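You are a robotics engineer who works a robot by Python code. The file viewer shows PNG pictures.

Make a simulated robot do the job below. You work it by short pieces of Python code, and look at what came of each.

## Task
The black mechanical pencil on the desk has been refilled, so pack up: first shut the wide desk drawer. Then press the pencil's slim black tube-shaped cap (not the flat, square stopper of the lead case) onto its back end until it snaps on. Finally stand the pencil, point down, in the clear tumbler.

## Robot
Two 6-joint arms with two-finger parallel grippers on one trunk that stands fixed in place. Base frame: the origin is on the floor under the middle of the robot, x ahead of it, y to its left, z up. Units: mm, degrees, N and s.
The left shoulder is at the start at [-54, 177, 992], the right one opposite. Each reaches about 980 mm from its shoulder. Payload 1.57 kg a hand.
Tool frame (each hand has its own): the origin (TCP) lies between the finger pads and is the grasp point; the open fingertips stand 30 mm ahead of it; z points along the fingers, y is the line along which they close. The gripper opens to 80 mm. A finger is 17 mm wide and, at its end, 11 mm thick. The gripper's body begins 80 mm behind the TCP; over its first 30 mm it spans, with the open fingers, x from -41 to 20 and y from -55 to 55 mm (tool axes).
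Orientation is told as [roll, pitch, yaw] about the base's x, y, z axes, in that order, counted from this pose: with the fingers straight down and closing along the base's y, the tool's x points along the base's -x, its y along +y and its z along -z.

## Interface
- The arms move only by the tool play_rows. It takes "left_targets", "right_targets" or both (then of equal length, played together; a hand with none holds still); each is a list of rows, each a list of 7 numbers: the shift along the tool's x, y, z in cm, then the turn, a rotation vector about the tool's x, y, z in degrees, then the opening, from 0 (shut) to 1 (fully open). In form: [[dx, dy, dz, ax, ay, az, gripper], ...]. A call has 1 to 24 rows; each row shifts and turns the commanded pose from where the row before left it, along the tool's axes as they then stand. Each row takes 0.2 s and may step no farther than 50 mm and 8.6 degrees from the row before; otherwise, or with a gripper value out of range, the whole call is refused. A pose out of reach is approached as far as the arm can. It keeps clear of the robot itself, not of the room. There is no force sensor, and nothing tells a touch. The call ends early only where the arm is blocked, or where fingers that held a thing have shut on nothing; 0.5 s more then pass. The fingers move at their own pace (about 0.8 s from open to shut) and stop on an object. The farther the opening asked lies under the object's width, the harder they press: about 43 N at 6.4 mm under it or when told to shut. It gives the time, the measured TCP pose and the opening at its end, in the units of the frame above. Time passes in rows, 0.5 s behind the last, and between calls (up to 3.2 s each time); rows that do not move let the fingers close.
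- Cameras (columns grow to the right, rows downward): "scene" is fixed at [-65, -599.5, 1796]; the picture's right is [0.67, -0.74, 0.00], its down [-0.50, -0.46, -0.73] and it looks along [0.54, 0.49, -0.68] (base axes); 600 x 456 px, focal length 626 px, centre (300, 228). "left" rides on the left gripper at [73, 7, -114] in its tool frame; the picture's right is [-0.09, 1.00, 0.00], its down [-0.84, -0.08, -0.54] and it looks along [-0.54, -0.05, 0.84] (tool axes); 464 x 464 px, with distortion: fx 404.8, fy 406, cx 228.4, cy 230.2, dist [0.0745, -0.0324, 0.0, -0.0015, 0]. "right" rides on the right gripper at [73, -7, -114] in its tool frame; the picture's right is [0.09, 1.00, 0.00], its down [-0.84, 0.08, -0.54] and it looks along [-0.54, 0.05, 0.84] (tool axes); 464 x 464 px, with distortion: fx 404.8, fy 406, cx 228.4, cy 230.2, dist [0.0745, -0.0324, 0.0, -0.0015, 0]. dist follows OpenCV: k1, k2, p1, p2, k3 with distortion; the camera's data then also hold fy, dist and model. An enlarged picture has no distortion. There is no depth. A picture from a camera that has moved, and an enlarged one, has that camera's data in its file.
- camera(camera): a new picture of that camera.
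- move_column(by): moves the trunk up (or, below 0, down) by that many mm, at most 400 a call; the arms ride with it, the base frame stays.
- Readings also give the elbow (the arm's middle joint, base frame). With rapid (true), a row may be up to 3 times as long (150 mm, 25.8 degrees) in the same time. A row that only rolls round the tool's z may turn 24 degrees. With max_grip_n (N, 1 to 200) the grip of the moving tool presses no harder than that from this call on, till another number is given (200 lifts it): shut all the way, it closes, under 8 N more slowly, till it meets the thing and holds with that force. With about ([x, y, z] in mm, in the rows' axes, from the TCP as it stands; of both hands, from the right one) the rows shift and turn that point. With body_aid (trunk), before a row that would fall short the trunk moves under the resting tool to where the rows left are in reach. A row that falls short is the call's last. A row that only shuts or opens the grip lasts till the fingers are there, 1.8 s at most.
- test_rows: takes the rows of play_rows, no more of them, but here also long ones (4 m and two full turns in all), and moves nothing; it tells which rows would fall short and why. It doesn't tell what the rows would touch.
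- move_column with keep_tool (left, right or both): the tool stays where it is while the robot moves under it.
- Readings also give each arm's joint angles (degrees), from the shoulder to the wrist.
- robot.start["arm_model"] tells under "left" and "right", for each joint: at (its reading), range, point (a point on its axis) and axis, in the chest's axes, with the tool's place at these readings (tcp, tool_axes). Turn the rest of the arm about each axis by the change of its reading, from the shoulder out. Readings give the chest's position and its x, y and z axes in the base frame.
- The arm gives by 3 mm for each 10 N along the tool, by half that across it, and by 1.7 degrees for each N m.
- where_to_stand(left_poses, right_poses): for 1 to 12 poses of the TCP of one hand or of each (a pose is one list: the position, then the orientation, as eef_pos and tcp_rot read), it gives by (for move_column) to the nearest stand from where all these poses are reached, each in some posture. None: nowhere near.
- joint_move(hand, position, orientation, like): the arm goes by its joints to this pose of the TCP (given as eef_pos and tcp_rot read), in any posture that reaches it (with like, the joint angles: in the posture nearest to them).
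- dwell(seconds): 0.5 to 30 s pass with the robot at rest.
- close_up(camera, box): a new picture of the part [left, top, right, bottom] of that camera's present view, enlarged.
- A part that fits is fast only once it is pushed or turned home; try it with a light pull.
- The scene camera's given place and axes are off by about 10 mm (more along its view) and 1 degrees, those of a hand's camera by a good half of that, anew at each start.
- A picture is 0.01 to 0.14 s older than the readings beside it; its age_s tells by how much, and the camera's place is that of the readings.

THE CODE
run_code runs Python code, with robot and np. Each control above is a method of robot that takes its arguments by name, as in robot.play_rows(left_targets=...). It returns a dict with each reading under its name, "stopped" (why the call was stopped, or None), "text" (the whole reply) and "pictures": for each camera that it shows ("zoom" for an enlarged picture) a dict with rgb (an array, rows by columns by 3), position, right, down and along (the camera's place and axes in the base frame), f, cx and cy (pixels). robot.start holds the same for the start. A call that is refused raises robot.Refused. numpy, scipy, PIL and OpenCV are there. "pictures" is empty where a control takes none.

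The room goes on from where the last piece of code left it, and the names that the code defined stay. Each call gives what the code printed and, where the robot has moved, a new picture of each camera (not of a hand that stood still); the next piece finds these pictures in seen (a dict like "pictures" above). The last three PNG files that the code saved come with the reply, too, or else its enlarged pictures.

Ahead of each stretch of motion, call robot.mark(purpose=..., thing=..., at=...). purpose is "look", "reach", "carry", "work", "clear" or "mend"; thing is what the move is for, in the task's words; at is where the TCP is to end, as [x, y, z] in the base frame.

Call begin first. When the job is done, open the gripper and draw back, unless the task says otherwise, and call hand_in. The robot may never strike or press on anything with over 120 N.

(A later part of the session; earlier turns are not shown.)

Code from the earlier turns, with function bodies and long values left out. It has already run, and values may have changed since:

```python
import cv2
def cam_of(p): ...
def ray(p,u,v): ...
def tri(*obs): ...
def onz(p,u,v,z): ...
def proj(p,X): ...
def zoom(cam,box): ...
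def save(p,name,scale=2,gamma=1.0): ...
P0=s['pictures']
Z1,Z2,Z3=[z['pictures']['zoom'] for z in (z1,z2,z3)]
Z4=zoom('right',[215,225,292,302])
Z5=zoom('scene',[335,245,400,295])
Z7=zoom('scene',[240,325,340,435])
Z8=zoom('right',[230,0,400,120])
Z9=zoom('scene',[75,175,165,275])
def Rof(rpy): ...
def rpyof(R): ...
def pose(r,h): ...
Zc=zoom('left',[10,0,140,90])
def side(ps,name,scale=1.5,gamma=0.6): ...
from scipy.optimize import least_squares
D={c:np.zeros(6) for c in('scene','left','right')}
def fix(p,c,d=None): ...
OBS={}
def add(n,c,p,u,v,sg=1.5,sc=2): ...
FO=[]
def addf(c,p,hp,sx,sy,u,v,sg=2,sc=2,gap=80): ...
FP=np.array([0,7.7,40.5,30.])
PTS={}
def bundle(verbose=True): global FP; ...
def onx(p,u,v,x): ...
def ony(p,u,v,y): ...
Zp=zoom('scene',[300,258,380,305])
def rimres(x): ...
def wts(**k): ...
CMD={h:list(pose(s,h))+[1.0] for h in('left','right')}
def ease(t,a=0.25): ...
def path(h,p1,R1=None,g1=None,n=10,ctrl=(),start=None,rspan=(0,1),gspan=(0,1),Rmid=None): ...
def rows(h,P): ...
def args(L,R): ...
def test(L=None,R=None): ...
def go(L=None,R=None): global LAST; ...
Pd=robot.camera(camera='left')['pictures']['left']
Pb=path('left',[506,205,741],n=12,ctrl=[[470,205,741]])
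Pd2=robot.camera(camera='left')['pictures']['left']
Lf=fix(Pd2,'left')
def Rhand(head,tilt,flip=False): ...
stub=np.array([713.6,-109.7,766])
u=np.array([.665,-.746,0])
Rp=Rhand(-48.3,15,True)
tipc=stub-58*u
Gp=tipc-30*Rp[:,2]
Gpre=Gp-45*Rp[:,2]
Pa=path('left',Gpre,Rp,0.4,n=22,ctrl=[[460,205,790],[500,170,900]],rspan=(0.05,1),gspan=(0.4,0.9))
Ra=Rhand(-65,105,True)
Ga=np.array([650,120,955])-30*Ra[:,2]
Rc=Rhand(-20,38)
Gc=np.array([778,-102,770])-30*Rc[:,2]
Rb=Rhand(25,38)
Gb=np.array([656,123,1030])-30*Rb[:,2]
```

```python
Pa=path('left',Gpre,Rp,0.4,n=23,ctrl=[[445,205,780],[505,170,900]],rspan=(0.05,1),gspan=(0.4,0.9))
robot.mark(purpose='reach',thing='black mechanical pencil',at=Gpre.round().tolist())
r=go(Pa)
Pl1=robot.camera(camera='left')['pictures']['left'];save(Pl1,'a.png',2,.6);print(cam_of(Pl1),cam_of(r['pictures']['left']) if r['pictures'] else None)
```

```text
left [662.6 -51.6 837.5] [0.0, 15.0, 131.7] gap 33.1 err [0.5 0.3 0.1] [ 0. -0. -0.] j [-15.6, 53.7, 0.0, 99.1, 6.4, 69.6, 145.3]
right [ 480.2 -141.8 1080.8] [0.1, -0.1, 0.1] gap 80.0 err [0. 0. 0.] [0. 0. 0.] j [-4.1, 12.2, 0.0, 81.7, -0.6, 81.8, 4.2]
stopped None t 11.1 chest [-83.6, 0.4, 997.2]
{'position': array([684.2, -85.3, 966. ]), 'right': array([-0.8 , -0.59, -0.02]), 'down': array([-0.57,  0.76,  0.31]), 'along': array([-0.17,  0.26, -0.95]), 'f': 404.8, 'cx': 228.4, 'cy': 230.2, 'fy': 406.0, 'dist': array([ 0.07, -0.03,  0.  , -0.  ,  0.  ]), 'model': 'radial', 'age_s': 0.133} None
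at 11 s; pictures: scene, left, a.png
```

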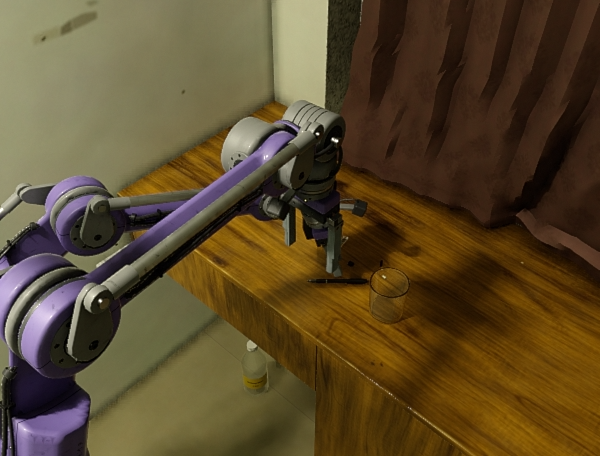

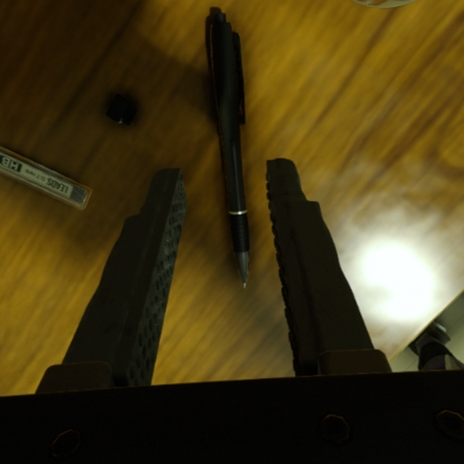

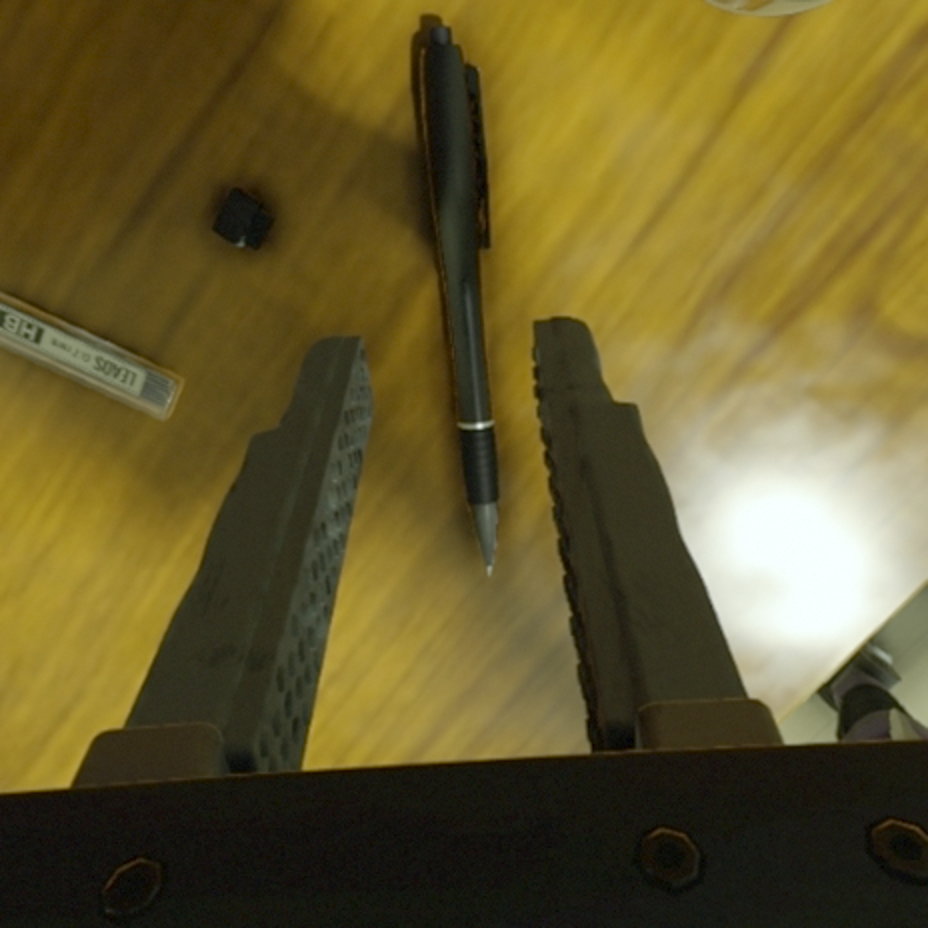

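```python
L1=pose(r,'left')
A1=zoom('left',[195,203,290,298]);A2=zoom('left',[160,0,295,135]);side([A1,A2],'a.png',2,.5)
A3=zoom('left',[160,130,290,230]);A4=zoom('right',[200,120,380,300]);side([A3,A4],'b.png',2,.5)
for n in('cone','ring'):print(n,proj(fix(A1,'left'),PTS[n])*2)
print(proj(fix(A2,'left'),[713.57,-109.66,768])*2+[928,0])
```

```text
cone [456.41 738.83]
ring [382.51  25.96]
[1313.32   47.71]
at 11 s; pictures: a.png, b.png
```

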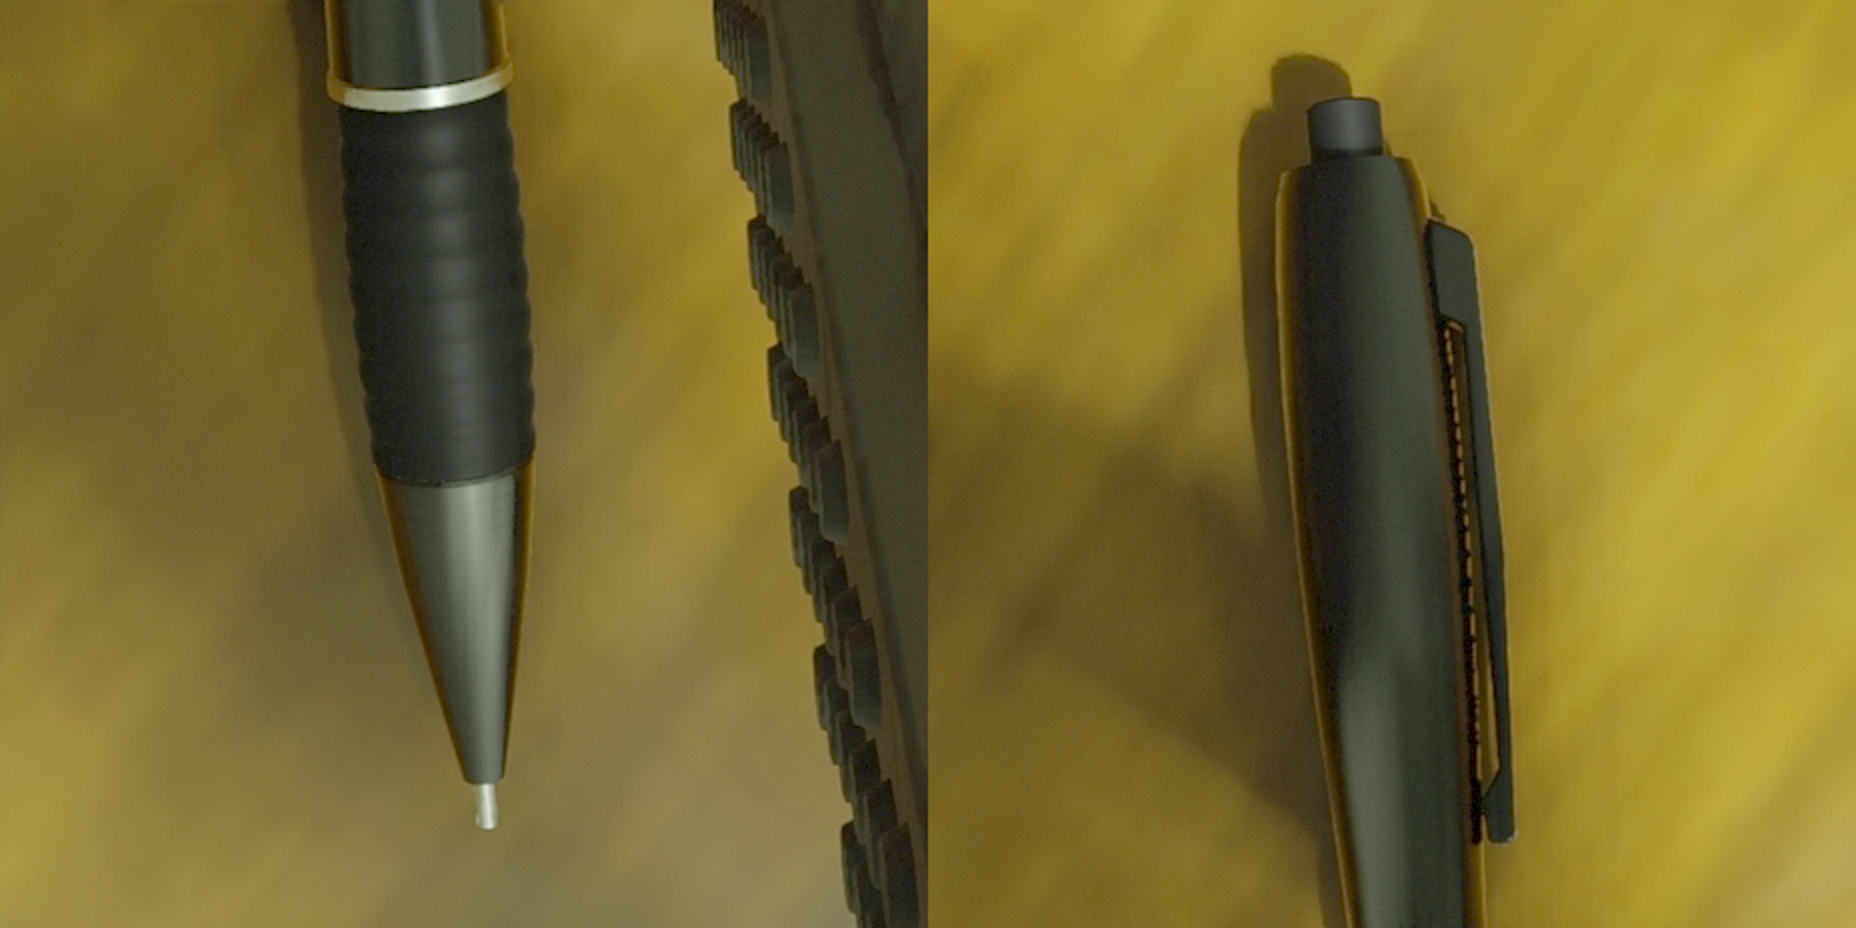

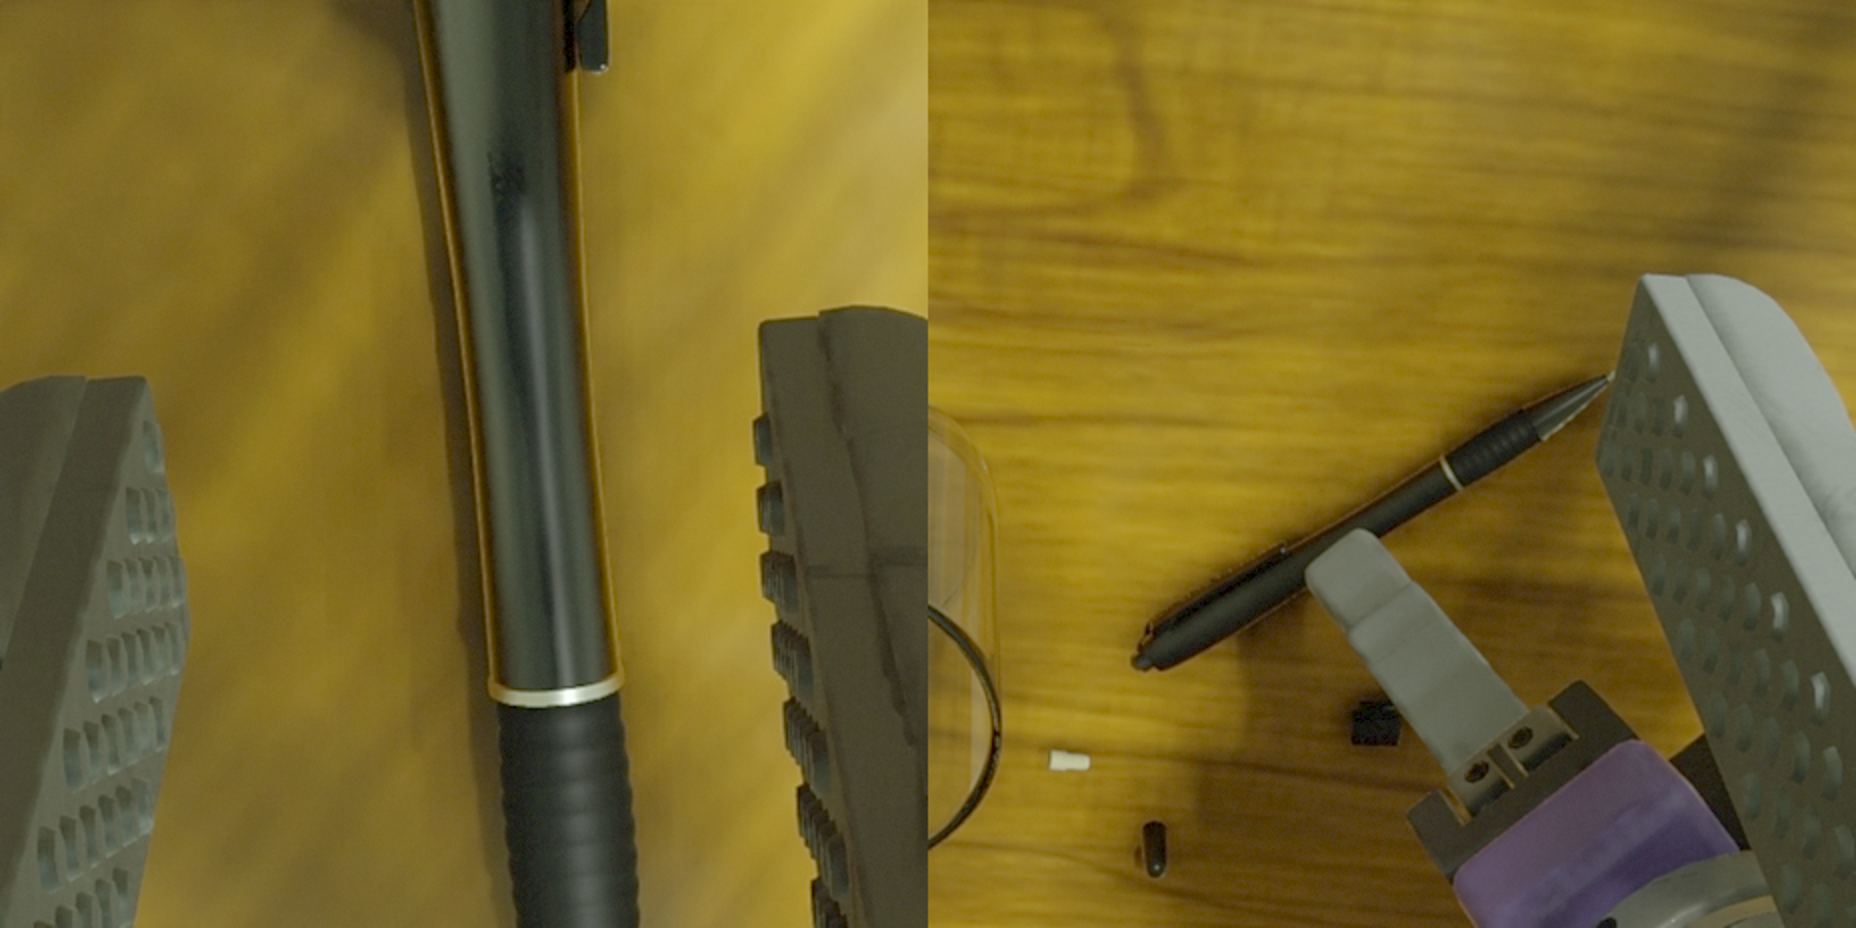

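```python
add('cone','left',A1,484,780,3);add('ring','left',A1,420.5,76,3)
OBS['ring']=[o for o in OBS['ring'] if o[0]!='scene'];add('ring','scene',Zp,399,452)
OBS['cone']=[o for o in OBS['cone'] if o[0]!='scene'];add('cone','scene',Zp,113,449)
add('stub','left',A2,1344-928,105,2.5);add('stub','right',Z4,312,287);add('stub','scene',Z5,620,660)
addf('left',A3,L1,1,-1,148,374,2,gap=33.1);addf('left',A3,L1,1,1,757,321,2,gap=33.1);addf('left',A3,L1,-1,-1,191,630,3,gap=33.1)
bundle()
# desk edge height from the two low views
for P_,uv in((Pd,(600,750)),(Pd2,(120,597)),(Pd2,(850,548))): print('edge highlight',onx(fix(P_,'left'),uv[0]/2,uv[1]/2,523.5))
zs=PTS['stub'][2]
F2=fix(A2,'left');F3=fix(A3,'left');F1=fix(A1,'left')
def wid(F,a,b,z): return np.linalg.norm(onz(F,a[0]/2,a[1]/2,z)-onz(F,b[0]/2,b[1]/2,z)).round(2)
print('stub d',wid(F2,(1308-928,130),(1382-928,126),zs),'barrel end d',wid(F2,(1280-928,175),(1413-928,163),zs),'max d',wid(F2,(1285-928,420),(1455-928,408),zs),'waist',wid(F3,(462,380),(590,371),zs),'stub len',wid(F2,(1344-928,105),(1347-928,168),zs))
ce=onz(F2,(1502-928)/2,842/2,zs-1);u=PTS['stub']-PTS['cone'];print(np.linalg.norm(u));u/=np.linalg.norm(u)
print('u',u,np.degrees(np.arctan2(u[1],u[0])),'clip end from stub',(PTS['stub']-ce)@u,'point',(PTS['stub']-onz(F1,487/2,829/2,zs))@u)
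```

```text
scene [12.3  -0.42  2.48 -0.94 -0.11 -0.06] [1.86 2.7  1.57 0.14 0.09 0.07]
left [ 2.61  2.92 -6.18  0.07 -0.57  0.12] [0.29 0.6  0.91 0.14 0.08 0.12]
right [-1.91  1.81 -2.86  0.02 -0.32  0.22] [0.24 0.58 0.86 0.13 0.07 0.08]
cone [622.3  -9.7 767.2] [0.3 0.4 1.4] [0.1, 0.5, 0.7, 0.6]
ring [650.1 -40.8 767.5] [0.3 0.4 1.5] [0.6, 2.5, 0.6, 0.8]
captop [768.7 -99.  779.1] [0.8 0.5 1.9] [0.3, 0.5, 0.2]
capbot [768.9 -99.1 763.6] [0.8 0.5 2. ] [0.5, 0.4, 0.3]
pin [491.3  48.1 624. ] [0.8 0.7 1.9] [1.1, 0.4, 1.0]
ruler [522.   94.3 596. ] [0.9 0.7 2.1] [0.5, 0.2, 0.5]
stop1 [731.1 -51.9 769.1] [0.7 0.4 1.8] [0.8, 0.9, 0.6]
stub [ 710.3 -108.8  769.3] [0.5 0.4 1.8] [1.2, 0.9, 0.3]
fp [ 0.16  8.16 40.68 30.17] rms 0.94 max 5.35
edge highlight [523.5  236.65 758.4 ]
edge highlight [523.5  142.23 757.56]
edge highlight [523.5  274.4  758.48]
stub d 4.87 barrel end d 8.8 max d 11.51 waist 9.03 stub len 3.74
132.541297909746
u [ 0.66 -0.75  0.02] -48.42203668986449 clip end from stub 47.778847101480544 point 134.52132299151458
at 11 s; pictures: none, as the robot has not moved
```

```python
FO[:]=[f[:8]+((32 if f[8]==33.1 else f[8]),) for f in FO]
def projN(p,X):
    r=np.asarray(X,float)-np.array(p['position'])
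    c=r@np.array([p['right'],p['down'],p['along']]).T
    x=c[...,0]/c[...,2];y=c[...,1]/c[...,2]
    if 'dist' in p:
        k1,k2,p1,p2,_=p['dist'];r2=x*x+y*y;k=1+k1*r2+k2*r2*r2
        x,y=x*k+2*p1*x*y+p2*(r2+2*x*x),y*k+p1*(r2+2*y*y)+2*p2*x*y
    return np.stack([p['f']*x+p['cx'],p.get('fy',p['f'])*y+p['cy']],-1)
proj=projN
def ortho(p,c,z,xr=(525,800),yr=(-200,150),res=.5):
    xs=np.arange(*xr,res);ys=np.arange(*yr,res)
    X=np.stack(np.broadcast_arrays(xs[:,None],ys[None],z),-1)
    uv=(projN(fix(p,c),X)-.5).astype(np.float32)
    return cv2.remap(np.ascontiguousarray(p['rgb']),uv[...,0],uv[...,1],cv2.INTER_CUBIC)
A5=zoom('left',[0,120,110,230])
O=[ortho(Pl1,'left',762),ortho(P0['right'],'right',762),ortho(P0['left'],'left',762)]
save(np.concatenate(O,1),'a.png',1,.6)
B1=zoom('right',[200,120,380,300])
side([A5,Z1],'b.png',2,.6)
```

```text
at 11 s; pictures: b.png
```

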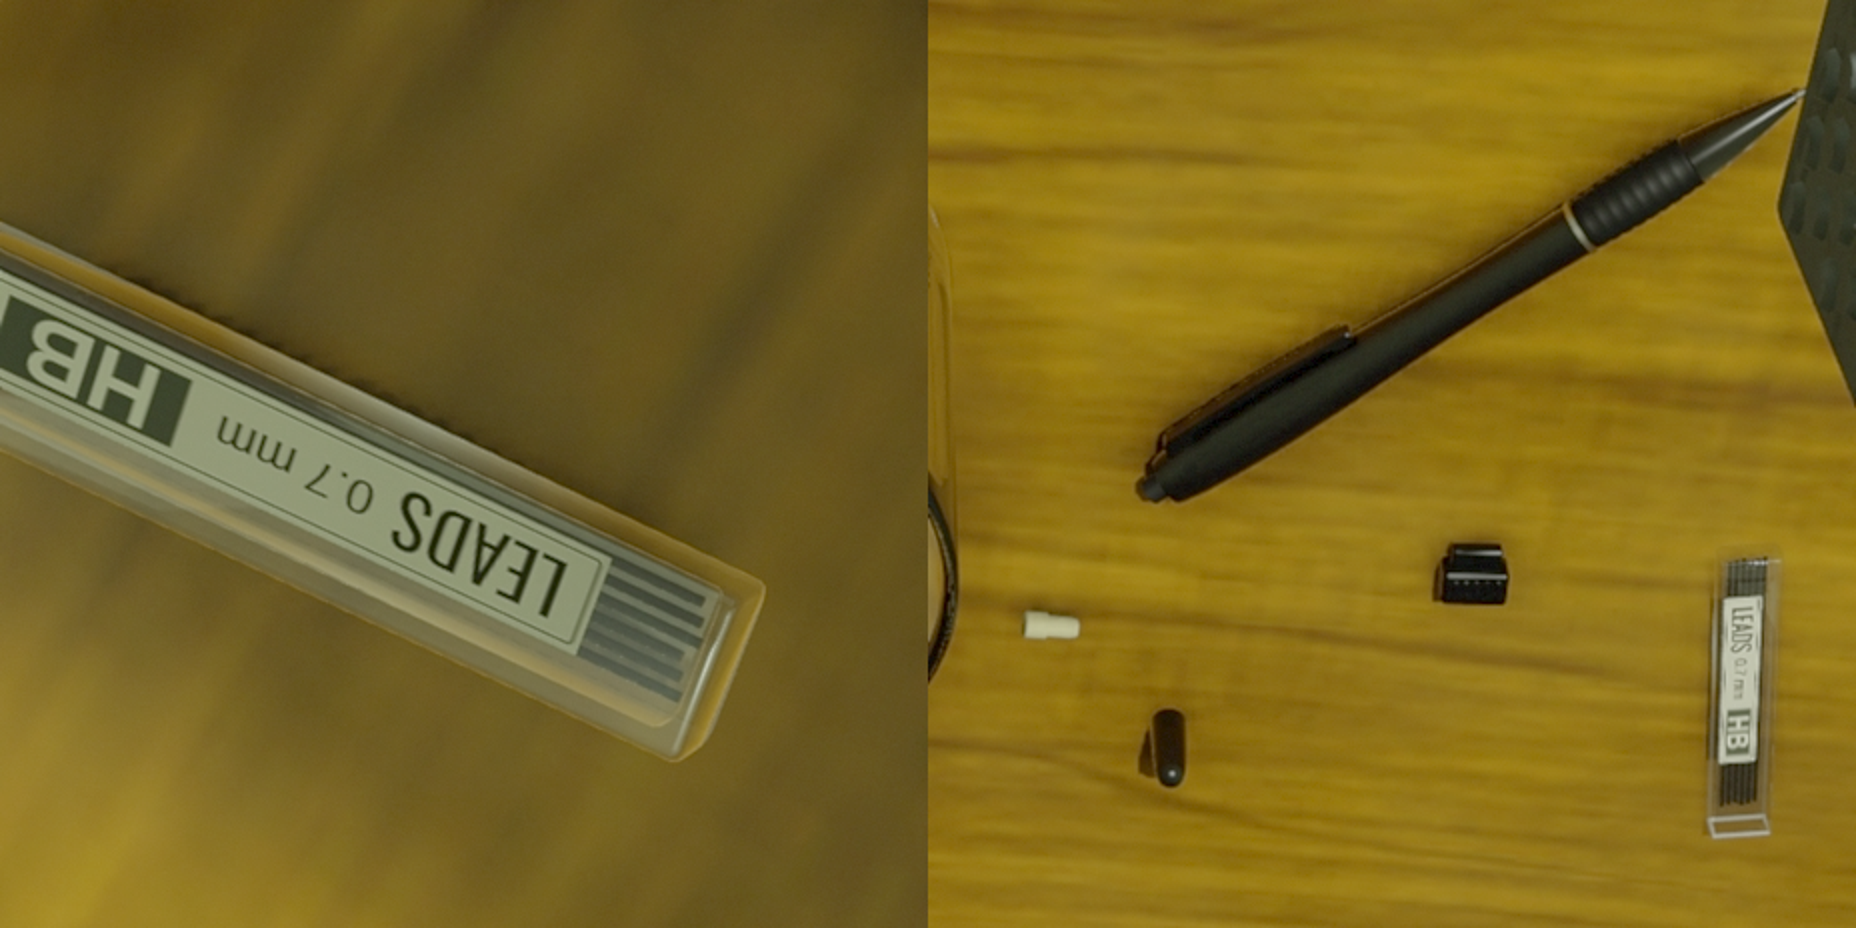

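```python
add('lab1','left',A5,612,557,3);add('lab1','right',Z1,1724-928,597,1)
add('lab2','left',A5,577,657,3);add('lab2','right',Z1,1762-928,596,1)
LO=[('left',Pd,100,729,.7),('left',Pd,600,695,.7),('left',Pd,880,681,.7),('left',Pd2,100,516,1),('left',Pd2,600,477,1),('left',Pd2,880,455,1),
    ('right',Z8,200,543,1.5),('right',Z8,800,595,1.5),('left',Zc,100,537,1.5),('left',Zc,750,468,1.5),
    ('scene',Z7,600,3,1.5),('scene',Z7,770,130,1.5),('scene',Z9,755,342,1.5),('scene',Z9,915,455,1.5)]
LO=[(c,cam_of(p),u_/2,v_/2,sg) for c,p,u_,v_,sg in LO]
LN=np.array([520,744,0.])
def bundle(verbose=True):
    global FP,LN
    names=[n for n in OBS if len(OBS[n])>1]
    cs=['scene','left','right']
    X0=[tri(*[(fix(p,c),u,v) for c,p,u,v,_ in OBS[n]])[0] for n in names]
    x0=np.concatenate([D[c] for c in cs]+[FP]+X0+[LN])
    def res(x):
        d={c:x[6*i:6*i+6] for i,c in enumerate(cs)};fp=x[18:22];r=[]
        r+=list(d['scene']/[7,7,12,.7,.7,.7]);r+=list(d['left']/[3.5,3.5,5,.4,.4,.4]);r+=list(d['right']/[3.5,3.5,5,.4,.4,.4])
        r+=list((fp-[0,7.9,40.5,30])/[.3,.6,.5,.5])
        for c,p,(hp,hR),sx,sy,u,v,sg,gap in FO:
            r+=list((proj(fix(p,c,d[c]),hp+hR@[fp[0]+sx*fp[1],sy*(fp[2]-40+gap/2),fp[3]])-[u,v])/sg)
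        for i,n in enumerate(names):
            for c,p,u,v,sg in OBS[n]:
                r+=list((proj(fix(p,c,d[c]),x[22+3*i:25+3*i])-[u,v])/sg)
        for c,p,u,v,sg in LO:
            o_,d_=ray(fix(p,c,d[c]),u,v);nn=np.cross(np.array([x[-3],0,x[-2]])-o_,[x[-1]/1000,1,0]);r.append(nn@d_/np.linalg.norm(nn)*p['f']/sg)
        return np.array(r)
    o=least_squares(res,x0,loss='soft_l1',f_scale=2)
    cov=np.linalg.inv(o.jac.T@o.jac);sd=np.sqrt(np.diag(cov))
    for i,c in enumerate(cs):
        D[c]=o.x[6*i:6*i+6]
        if verbose: print(c,D[c].round(2),sd[6*i:6*i+6].round(2))
    FP=o.x[18:22];LN=o.x[-3:]
    for i,n in enumerate(names):
        PTS[n]=o.x[22+3*i:25+3*i]
        if verbose and not n.startswith('_'): print(n,PTS[n].round(1),sd[22+3*i:25+3*i].round(1),[round(float(np.linalg.norm(proj(fix(p,c),PTS[n])-[u,v])),1) for c,p,u,v,_ in OBS[n]])
    print('fp',FP.round(2),'line',LN,sd[-3:],o.fun[-len(LO):],'rms',np.sqrt(np.mean(o.fun**2)).round(2),'max',abs(o.fun).max().round(2))
bundle()
for P_,uv in((Pd2,(120,590)),(Pd2,(850,540))): print('bevel low',onx(fix(P_,'left'),uv[0]/2,uv[1]/2,LN[0]))
for P_,uv in((Pd2,(120,607)),(Pd2,(850,560))): print('bevel high',onx(fix(P_,'left'),uv[0]/2,uv[1]/2,LN[0]+3))
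```

```text
scene [12.49 -4.67  0.08 -1.17 -0.11  0.01] [1.66 1.72 1.29 0.08 0.08 0.06]
left [ 2.3   3.34 -5.94  0.26 -0.47  0.05] [0.25 0.51 0.78 0.08 0.07 0.09]
right [-1.68  2.31 -2.79  0.23 -0.39  0.22] [0.21 0.51 0.76 0.08 0.06 0.07]
cone [622.   -9.6 765.3] [0.3 0.3 1. ] [0.7, 0.1, 2.1, 0.3]
ring [649.9 -40.7 765.3] [0.3 0.3 1.1] [1.4, 3.0, 1.3, 0.8]
captop [769.3 -99.3 776.1] [0.8 0.4 1.3] [0.5, 0.4, 0.4]
capbot [769.4 -99.4 760.6] [0.8 0.4 1.4] [0.3, 0.6, 0.0]
pin [490.2  48.1 621.8] [0.6 0.6 1.6] [1.4, 0.7, 1.0]
ruler [520.9  94.4 593.4] [0.7 0.7 1.8] [0.4, 0.1, 0.4]
stop1 [731.5 -52.1 766.3] [0.7 0.4 1.3] [0.8, 0.7, 0.6]
stub [ 710.8 -109.1  766.3] [0.5 0.3 1.2] [0.4, 0.7, 0.8]
lab1 [726.    0.  765.7] [0.6 0.6 1.6] [0.6, 0.2]
lab2 [724.5   6.6 766.5] [0.6 0.6 1.6] [1.6, 0.5]
fp [ 0.16  8.16 40.72 30.34] line [520.35 742.04  -1.54] [0.51 0.63 1.8 ] [-0.35 -0.09  0.29 -0.46  0.03 -0.02 -0.12 -0.   -0.52 -0.61  1.    0.74
 -0.27  1.18] rms 0.95 max 4.99
bevel low [520.35 143.82 757.6 ]
bevel low [520.35 273.4  758.28]
bevel high [523.35 142.88 759.57]
bevel high [523.35 273.61 760.64]
at 11 s; pictures: none, as the robot has not moved
```

```python
u=PTS['stub']-PTS['cone'];u[2]=0;u/=np.linalg.norm(u);hd=np.degrees(np.arctan2(u[1],u[0]))
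Rp=Rhand(hd,15,True)
tipc=PTS['stub']-58.5*u;tipc[2]=763.6
Gp=tipc-30.3*Rp[:,2];print(hd,Gp)
robot.mark(purpose='reach',thing='black mechanical pencil',at=Gp.round().tolist())
r=go(path('left',Gp,Rp,0.28,n=6))
Pl2=robot.camera(camera='left')['pictures']['left'];save(Pl2,'a.png',2,.5)
for n in('cone','ring','stub'):print(n,proj(fix(Pl2,'left'),PTS[n])*2)
```

```text
-48.25251460900587 [666.62 -59.63 792.87]
left [666.6 -58.4 792.4] [0.0, 15.1, 131.6] gap 23.9 err [-0.   1.2 -0.5] [-0.07 -0.07 -0.15] j [-16.0, 58.5, 0.0, 102.6, 6.2, 69.5, 145.7]
right [ 480.2 -141.8 1080.8] [0.1, -0.1, 0.1] gap 80.0 err [0. 0. 0.] [0. 0. 0.] j [-4.1, 12.2, 0.0, 81.7, -0.6, 81.8, 4.2]
stopped None t 12.7 chest [-83.6, 0.4, 997.2]
cone [487.1  683.81]
ring [470.82 514.68]
stub [426.04  38.27]
at 13 s; pictures: scene, left, a.png
```

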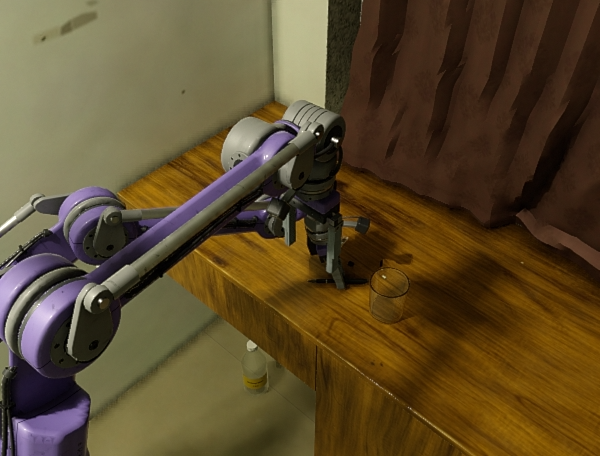

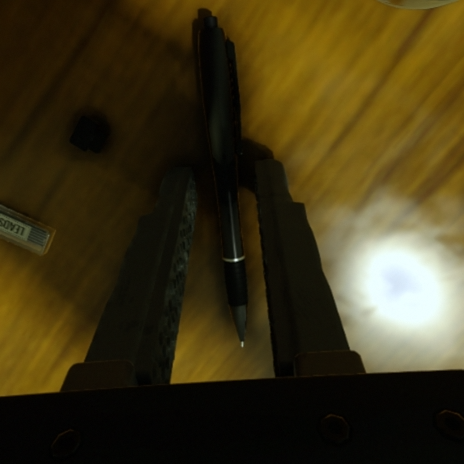

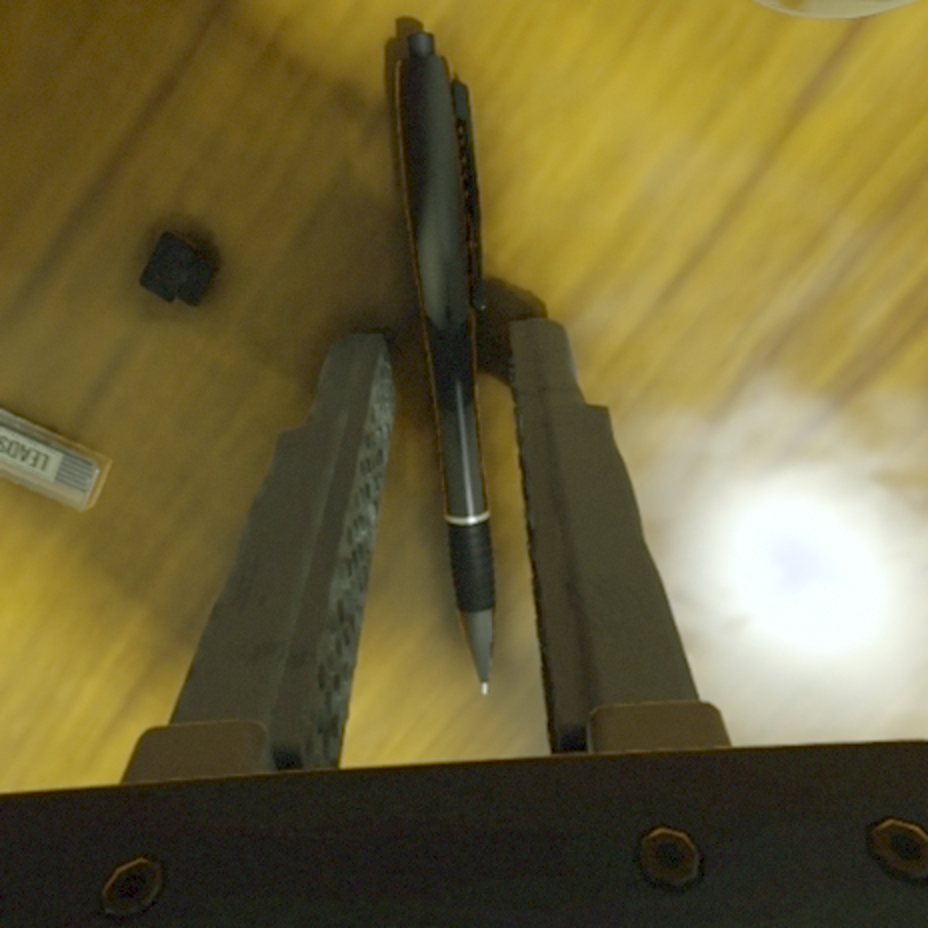

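```python
r=go([[Gp,Rp,0.0]])
Pl3=robot.camera(camera='left')['pictures']['left'];save(Pl3,'a.png',2,.5)
C1=zoom('right',[230,170,350,290]);C2=zoom('scene',[300,250,380,310]);save(C1,'b.png',2,.5);save(C2,'c.png',2,.5)
```

```text
left [666.6 -58.4 792.4] [0.0, 15.1, 131.6] gap 8.4 err [-0.   1.2 -0.5] [-0.07 -0.07 -0.15] j [-16.0, 58.5, 0.0, 102.6, 6.2, 69.5, 145.7]
right [ 480.2 -141.8 1080.8] [0.1, -0.1, 0.1] gap 80.0 err [0. 0. 0.] [0. 0. 0.] j [-4.1, 12.2, 0.0, 81.7, -0.6, 81.8, 4.2]
stopped None t 13.4 chest [-83.6, 0.4, 997.2]
at 13 s; pictures: scene, left, a.png, b.png, c.png
```

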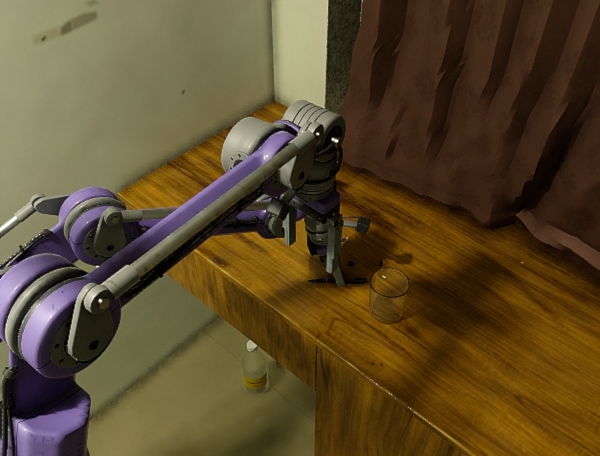

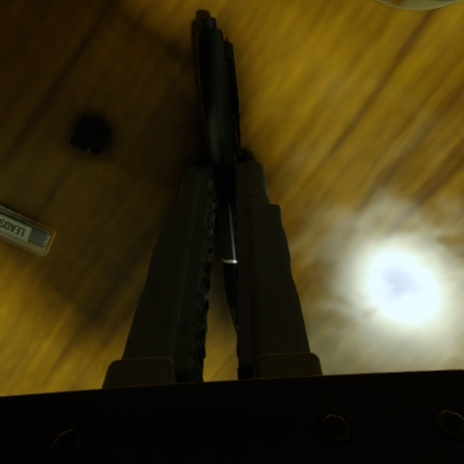

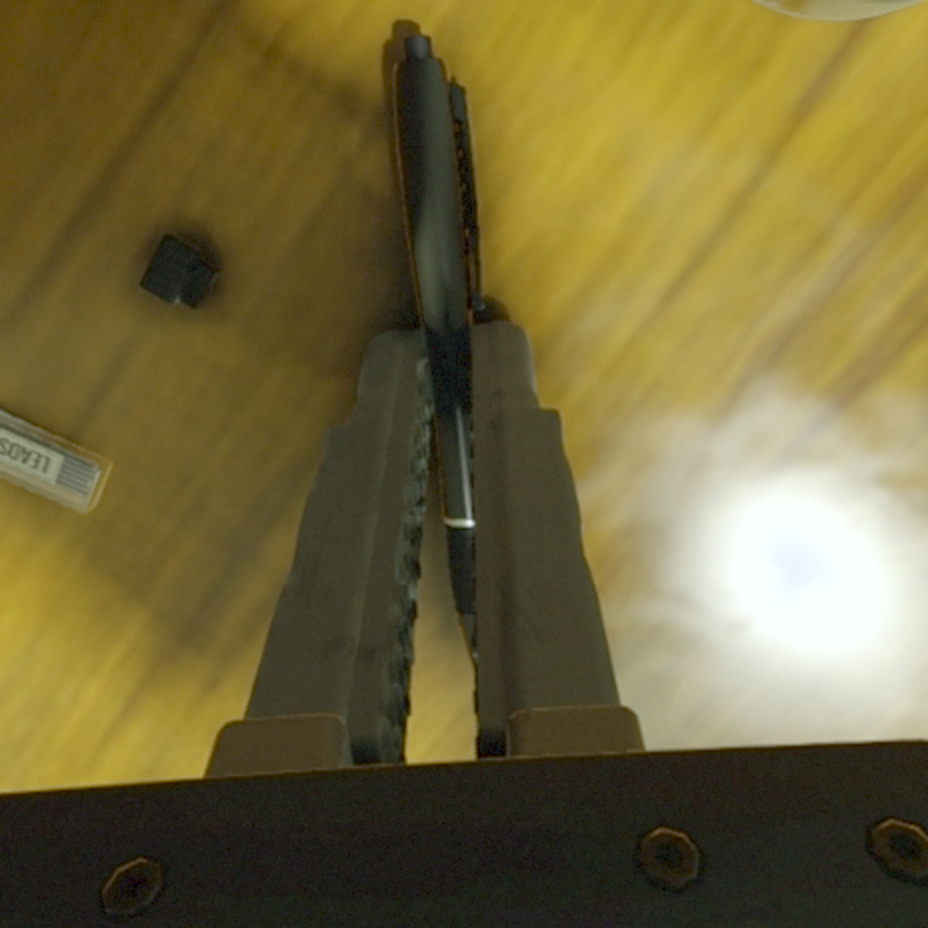

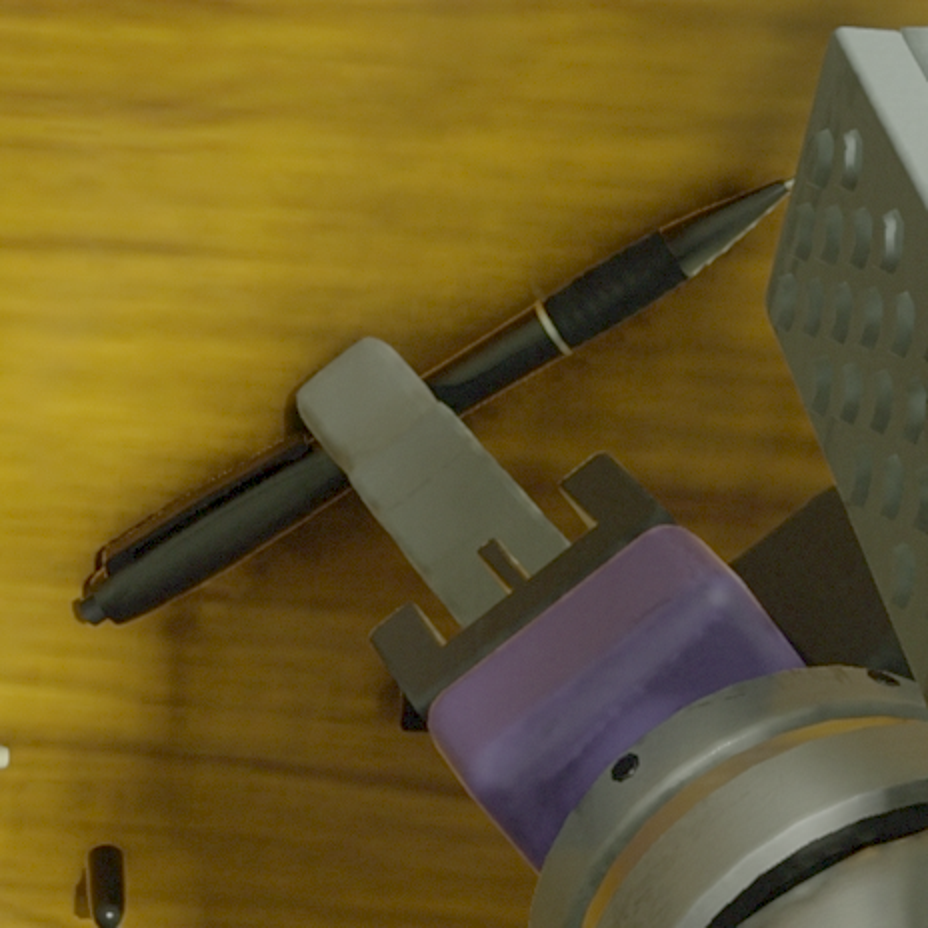

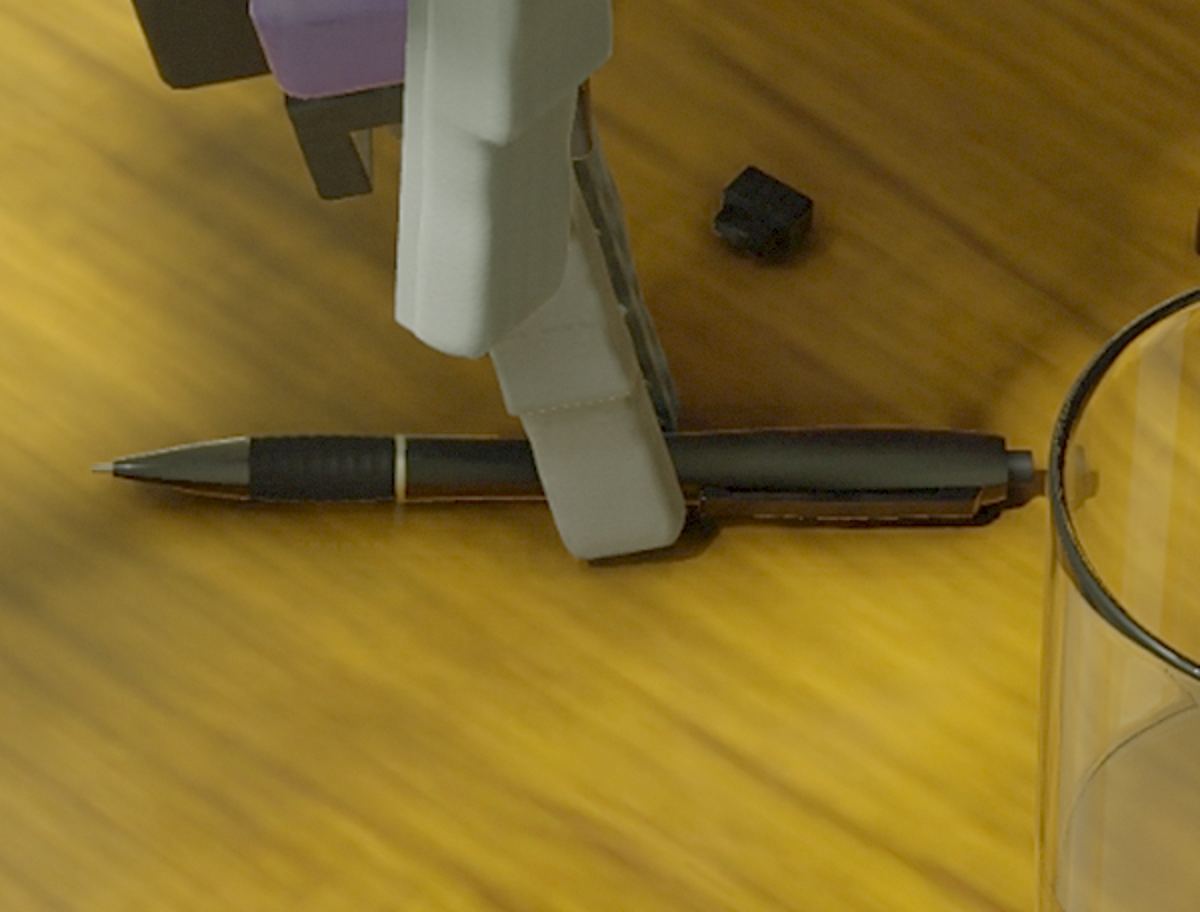

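```python
Lg=pose(r,'left')
stubT=Lg[1].T@(PTS['stub']-Lg[0]);axT=Lg[1].T@(PTS['stub']-PTS['cone']);axT/=np.linalg.norm(axT);print(stubT,axT)
G0=zoom('left',[170,0,250,80])
Ra=Rhand(-65,104.6,True);Sa=np.array([650,115,1015.]);Ga=Sa-Ra@stubT
Rc=Rhand(-20,38);cap=np.array([769.4,-99.4,760.3])
Gc=cap+[0,0,6]-Rc@[8.3,0,30.3];Gcp=Gc-20*Rc[:,2]+[0,0,25]
print(Ga,Gc,Gcp)
PL=path('left',Ga,Ra,0,n=18,ctrl=[Gp+[-5,5,120]],rspan=(.15,1));PL+= [PL[-1]]*5
PR=[list(CMD['right'])]*7+path('right',Gcp,Rc,0.35,n=16,ctrl=[[640,-70,1000]],gspan=(0,.6),rspan=(0,.9))
body=np.array([[x,y,z] for x in(-41,20) for y in(-55,0,55) for z in(-80,-110,-140)]+[[0,y,z] for y in(-51,51) for z in(30,)]+[[x,y,z] for x in(55,95) for y in(-30,15) for z in(-100,-135)],float)
def tumb_clear(p,R,g):
    b=body.copy();b[18:20,1]=[-(g*40+11),g*40+11];X=p+b@R.T
    dr=np.maximum(np.linalg.norm(X[:,:2]-[673,-183],axis=1)-40,0);dz=np.maximum(X[:,2]-851,0);return np.hypot(dr,dz).min()
for a,b in zip(PL,PR):
    A_=np.array([a[0]+t*a[1][:,2] for t in range(-220,31,25)]+[a[0]+a[1]@[73,7,-114]]+[a[0]-220*a[1][:,2]-[k,0,0] for k in(100,200)]);B_=np.array([b[0]+t*b[1][:,2] for t in range(-220,31,25)]+[b[0]+b[1]@[73,-7,-114]])
    print((a[0]-220*a[1][:,2]).round(),(a[0]+a[1]@(stubT-136*axT)).round(),b[0].round(),round(np.linalg.norm(A_[:,None]-B_[None],axis=2).min()),round(tumb_clear(*b)))
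print(tumb_clear(Gc,Rc,.3))
test(PL,PR)
```

```text
[58.16  0.63 42.72] [ 0.97 -0.    0.25]
[639.29 139.44 947.95] [758.02 -95.26 795.29] [746.45 -91.05 836.05]
[ 629.  -17. 1007.] [620.  -9. 768.] [ 480. -142. 1081.] 141 252
[ 628.  -17. 1013.] [620.  -8. 774.] [ 480. -142. 1081.] 139 252
[ 628.  -15. 1023.] [619.  -7. 783.] [ 480. -142. 1081.] 138 252
[ 624.   -7. 1034.] [619.  -5. 794.] [ 480. -142. 1081.] 143 252
[ 616.   10. 1044.] [620.  -1. 805.] [ 480. -142. 1081.] 156 252
[ 604.   35. 1051.] [621.   4. 813.] [ 480. -142. 1081.] 178 252
[ 591.   67. 1050.] [623.  10. 819.] [ 480. -142. 1081.] 209 252
[ 578.  100. 1045.] [626.  16. 825.] [ 484. -140. 1079.] 215 248
[ 567.  133. 1035.] [629.  24. 831.] [ 493. -136. 1074.] 215 238
[ 558.  166. 1022.] [633.  33. 837.] [ 510. -129. 1065.] 216 222
[ 551.  198. 1006.] [636.  44. 843.] [ 532. -120. 1052.] 217 199
[546. 229. 987.] [639.  56. 850.] [ 557. -112. 1035.] 193 174
[543. 259. 966.] [642.  69. 856.] [ 581. -104. 1018.] 177 151
[543. 286. 943.] [645.  84. 864.] [604. -98. 999.] 175 128
[545. 308. 921.] [647.  97. 870.] [627. -93. 979.] 182 106
[547. 322. 905.] [649. 107. 875.] [648. -90. 958.] 190 85
[549. 330. 896.] [649. 113. 878.] [670. -87. 936.] 192 65
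[549. 332. 892.] [650. 115. 879.] [690. -86. 913.] 187 49
[549. 332. 892.] [650. 115. 879.] [709. -87. 888.] 178 43
[549. 332. 892.] [650. 115. 879.] [726. -88. 866.] 174 50
[549. 332. 892.] [650. 115. 879.] [737. -89. 850.] 170 56
[549. 332. 892.] [650. 115. 879.] [744. -91. 839.] 168 46
[549. 332. 892.] [650. 115. 879.] [746. -91. 836.] 168 42
18.51975607974444
left_targets 23 max step 24.600830460999845 7.914914457518566
right_targets 23 max step 31.32436659659239 3.9576115406607126
every row is in reach
at 13 s; pictures: scene, 119_zoom.png
```

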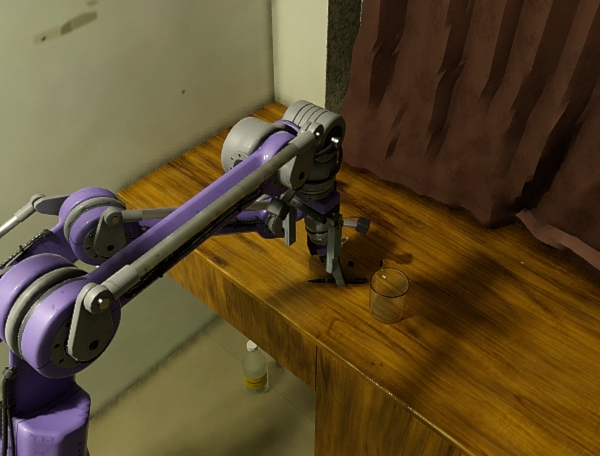

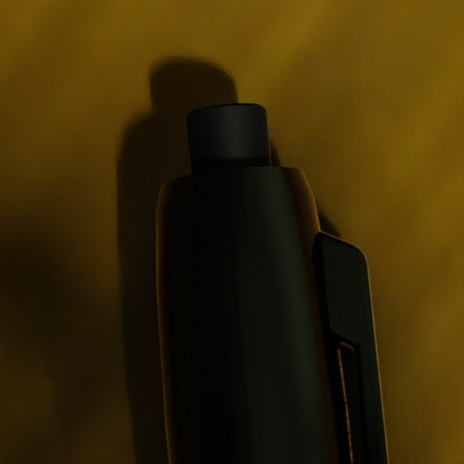

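```python
robot.mark(purpose='carry',thing='black mechanical pencil',at=Ga.round().tolist())
r=go(PL[:18])
G1=zoom('left',[170,0,250,80])
assert r['stopped'] is None and r['left_finger_gap']>7
robot.mark(purpose='reach',thing="pencil's slim black tube-shaped cap",at=Gcp.round().tolist())
r=go(None,PR[7:])
Pr1=robot.camera(camera='right')['pictures']['right']
c=proj(fix(Pr1,'right'),cap+[0,0,9]);print(c)
def zat(cam,c,w,W=464,H=464):
    x=float(np.clip(c[0]-w/2,0,W-w));y=float(np.clip(c[1]-w/2,0,H-w));return zoom(cam,[round(x),round(y),round(x+w),round(y+w)])
K1=zat('right',c,80);side([G1,K1],'a.png',2,.5)
print([proj(fix(K1,'right'),PTS[n])*2+[928,0] for n in('captop','capbot')])
```

```text
left [639.2 140.5 947.3] [179.2, 75.4, -65.8] gap 8.4 err [-0.1  1.1 -0.7] [-0.08  0.18 -0.03] j [14.4, 56.7, 0.0, 129.4, 108.1, 82.0, 79.8]
right [ 480.3 -141.7 1080.8] [0.1, -0.1, 0.1] gap 80.0 err [0.1 0.1 0. ] [0. 0. 0.] j [-4.1, 12.2, 0.0, 81.7, -0.6, 81.8, 4.2]
stopped None t 17.3 chest [-83.6, 0.5, 997.2]
left [639.3 140.1 947.3] [179.0, 75.4, -65.9] gap 8.4 err [ 0.   0.7 -0.7] [-0.1   0.23  0.07] j [14.4, 56.7, 0.0, 129.4, 108.1, 81.9, 79.8]
right [744.7 -92.5 834.1] [-0.1, -37.9, -20.0] gap 27.9 err [-1.7 -1.5 -1.9] [-0.04  0.12 -0.06] j [-11.1, 53.1, 0.0, 107.4, -25.9, 51.0, 41.5]
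stopped None t 21.0 chest [-83.6, 0.4, 997.3]
[243.57 106.68]
[array([1381.99,  603.01]), array([1396.91,  273.45])]
at 21 s; pictures: scene, right, left, a.png
```

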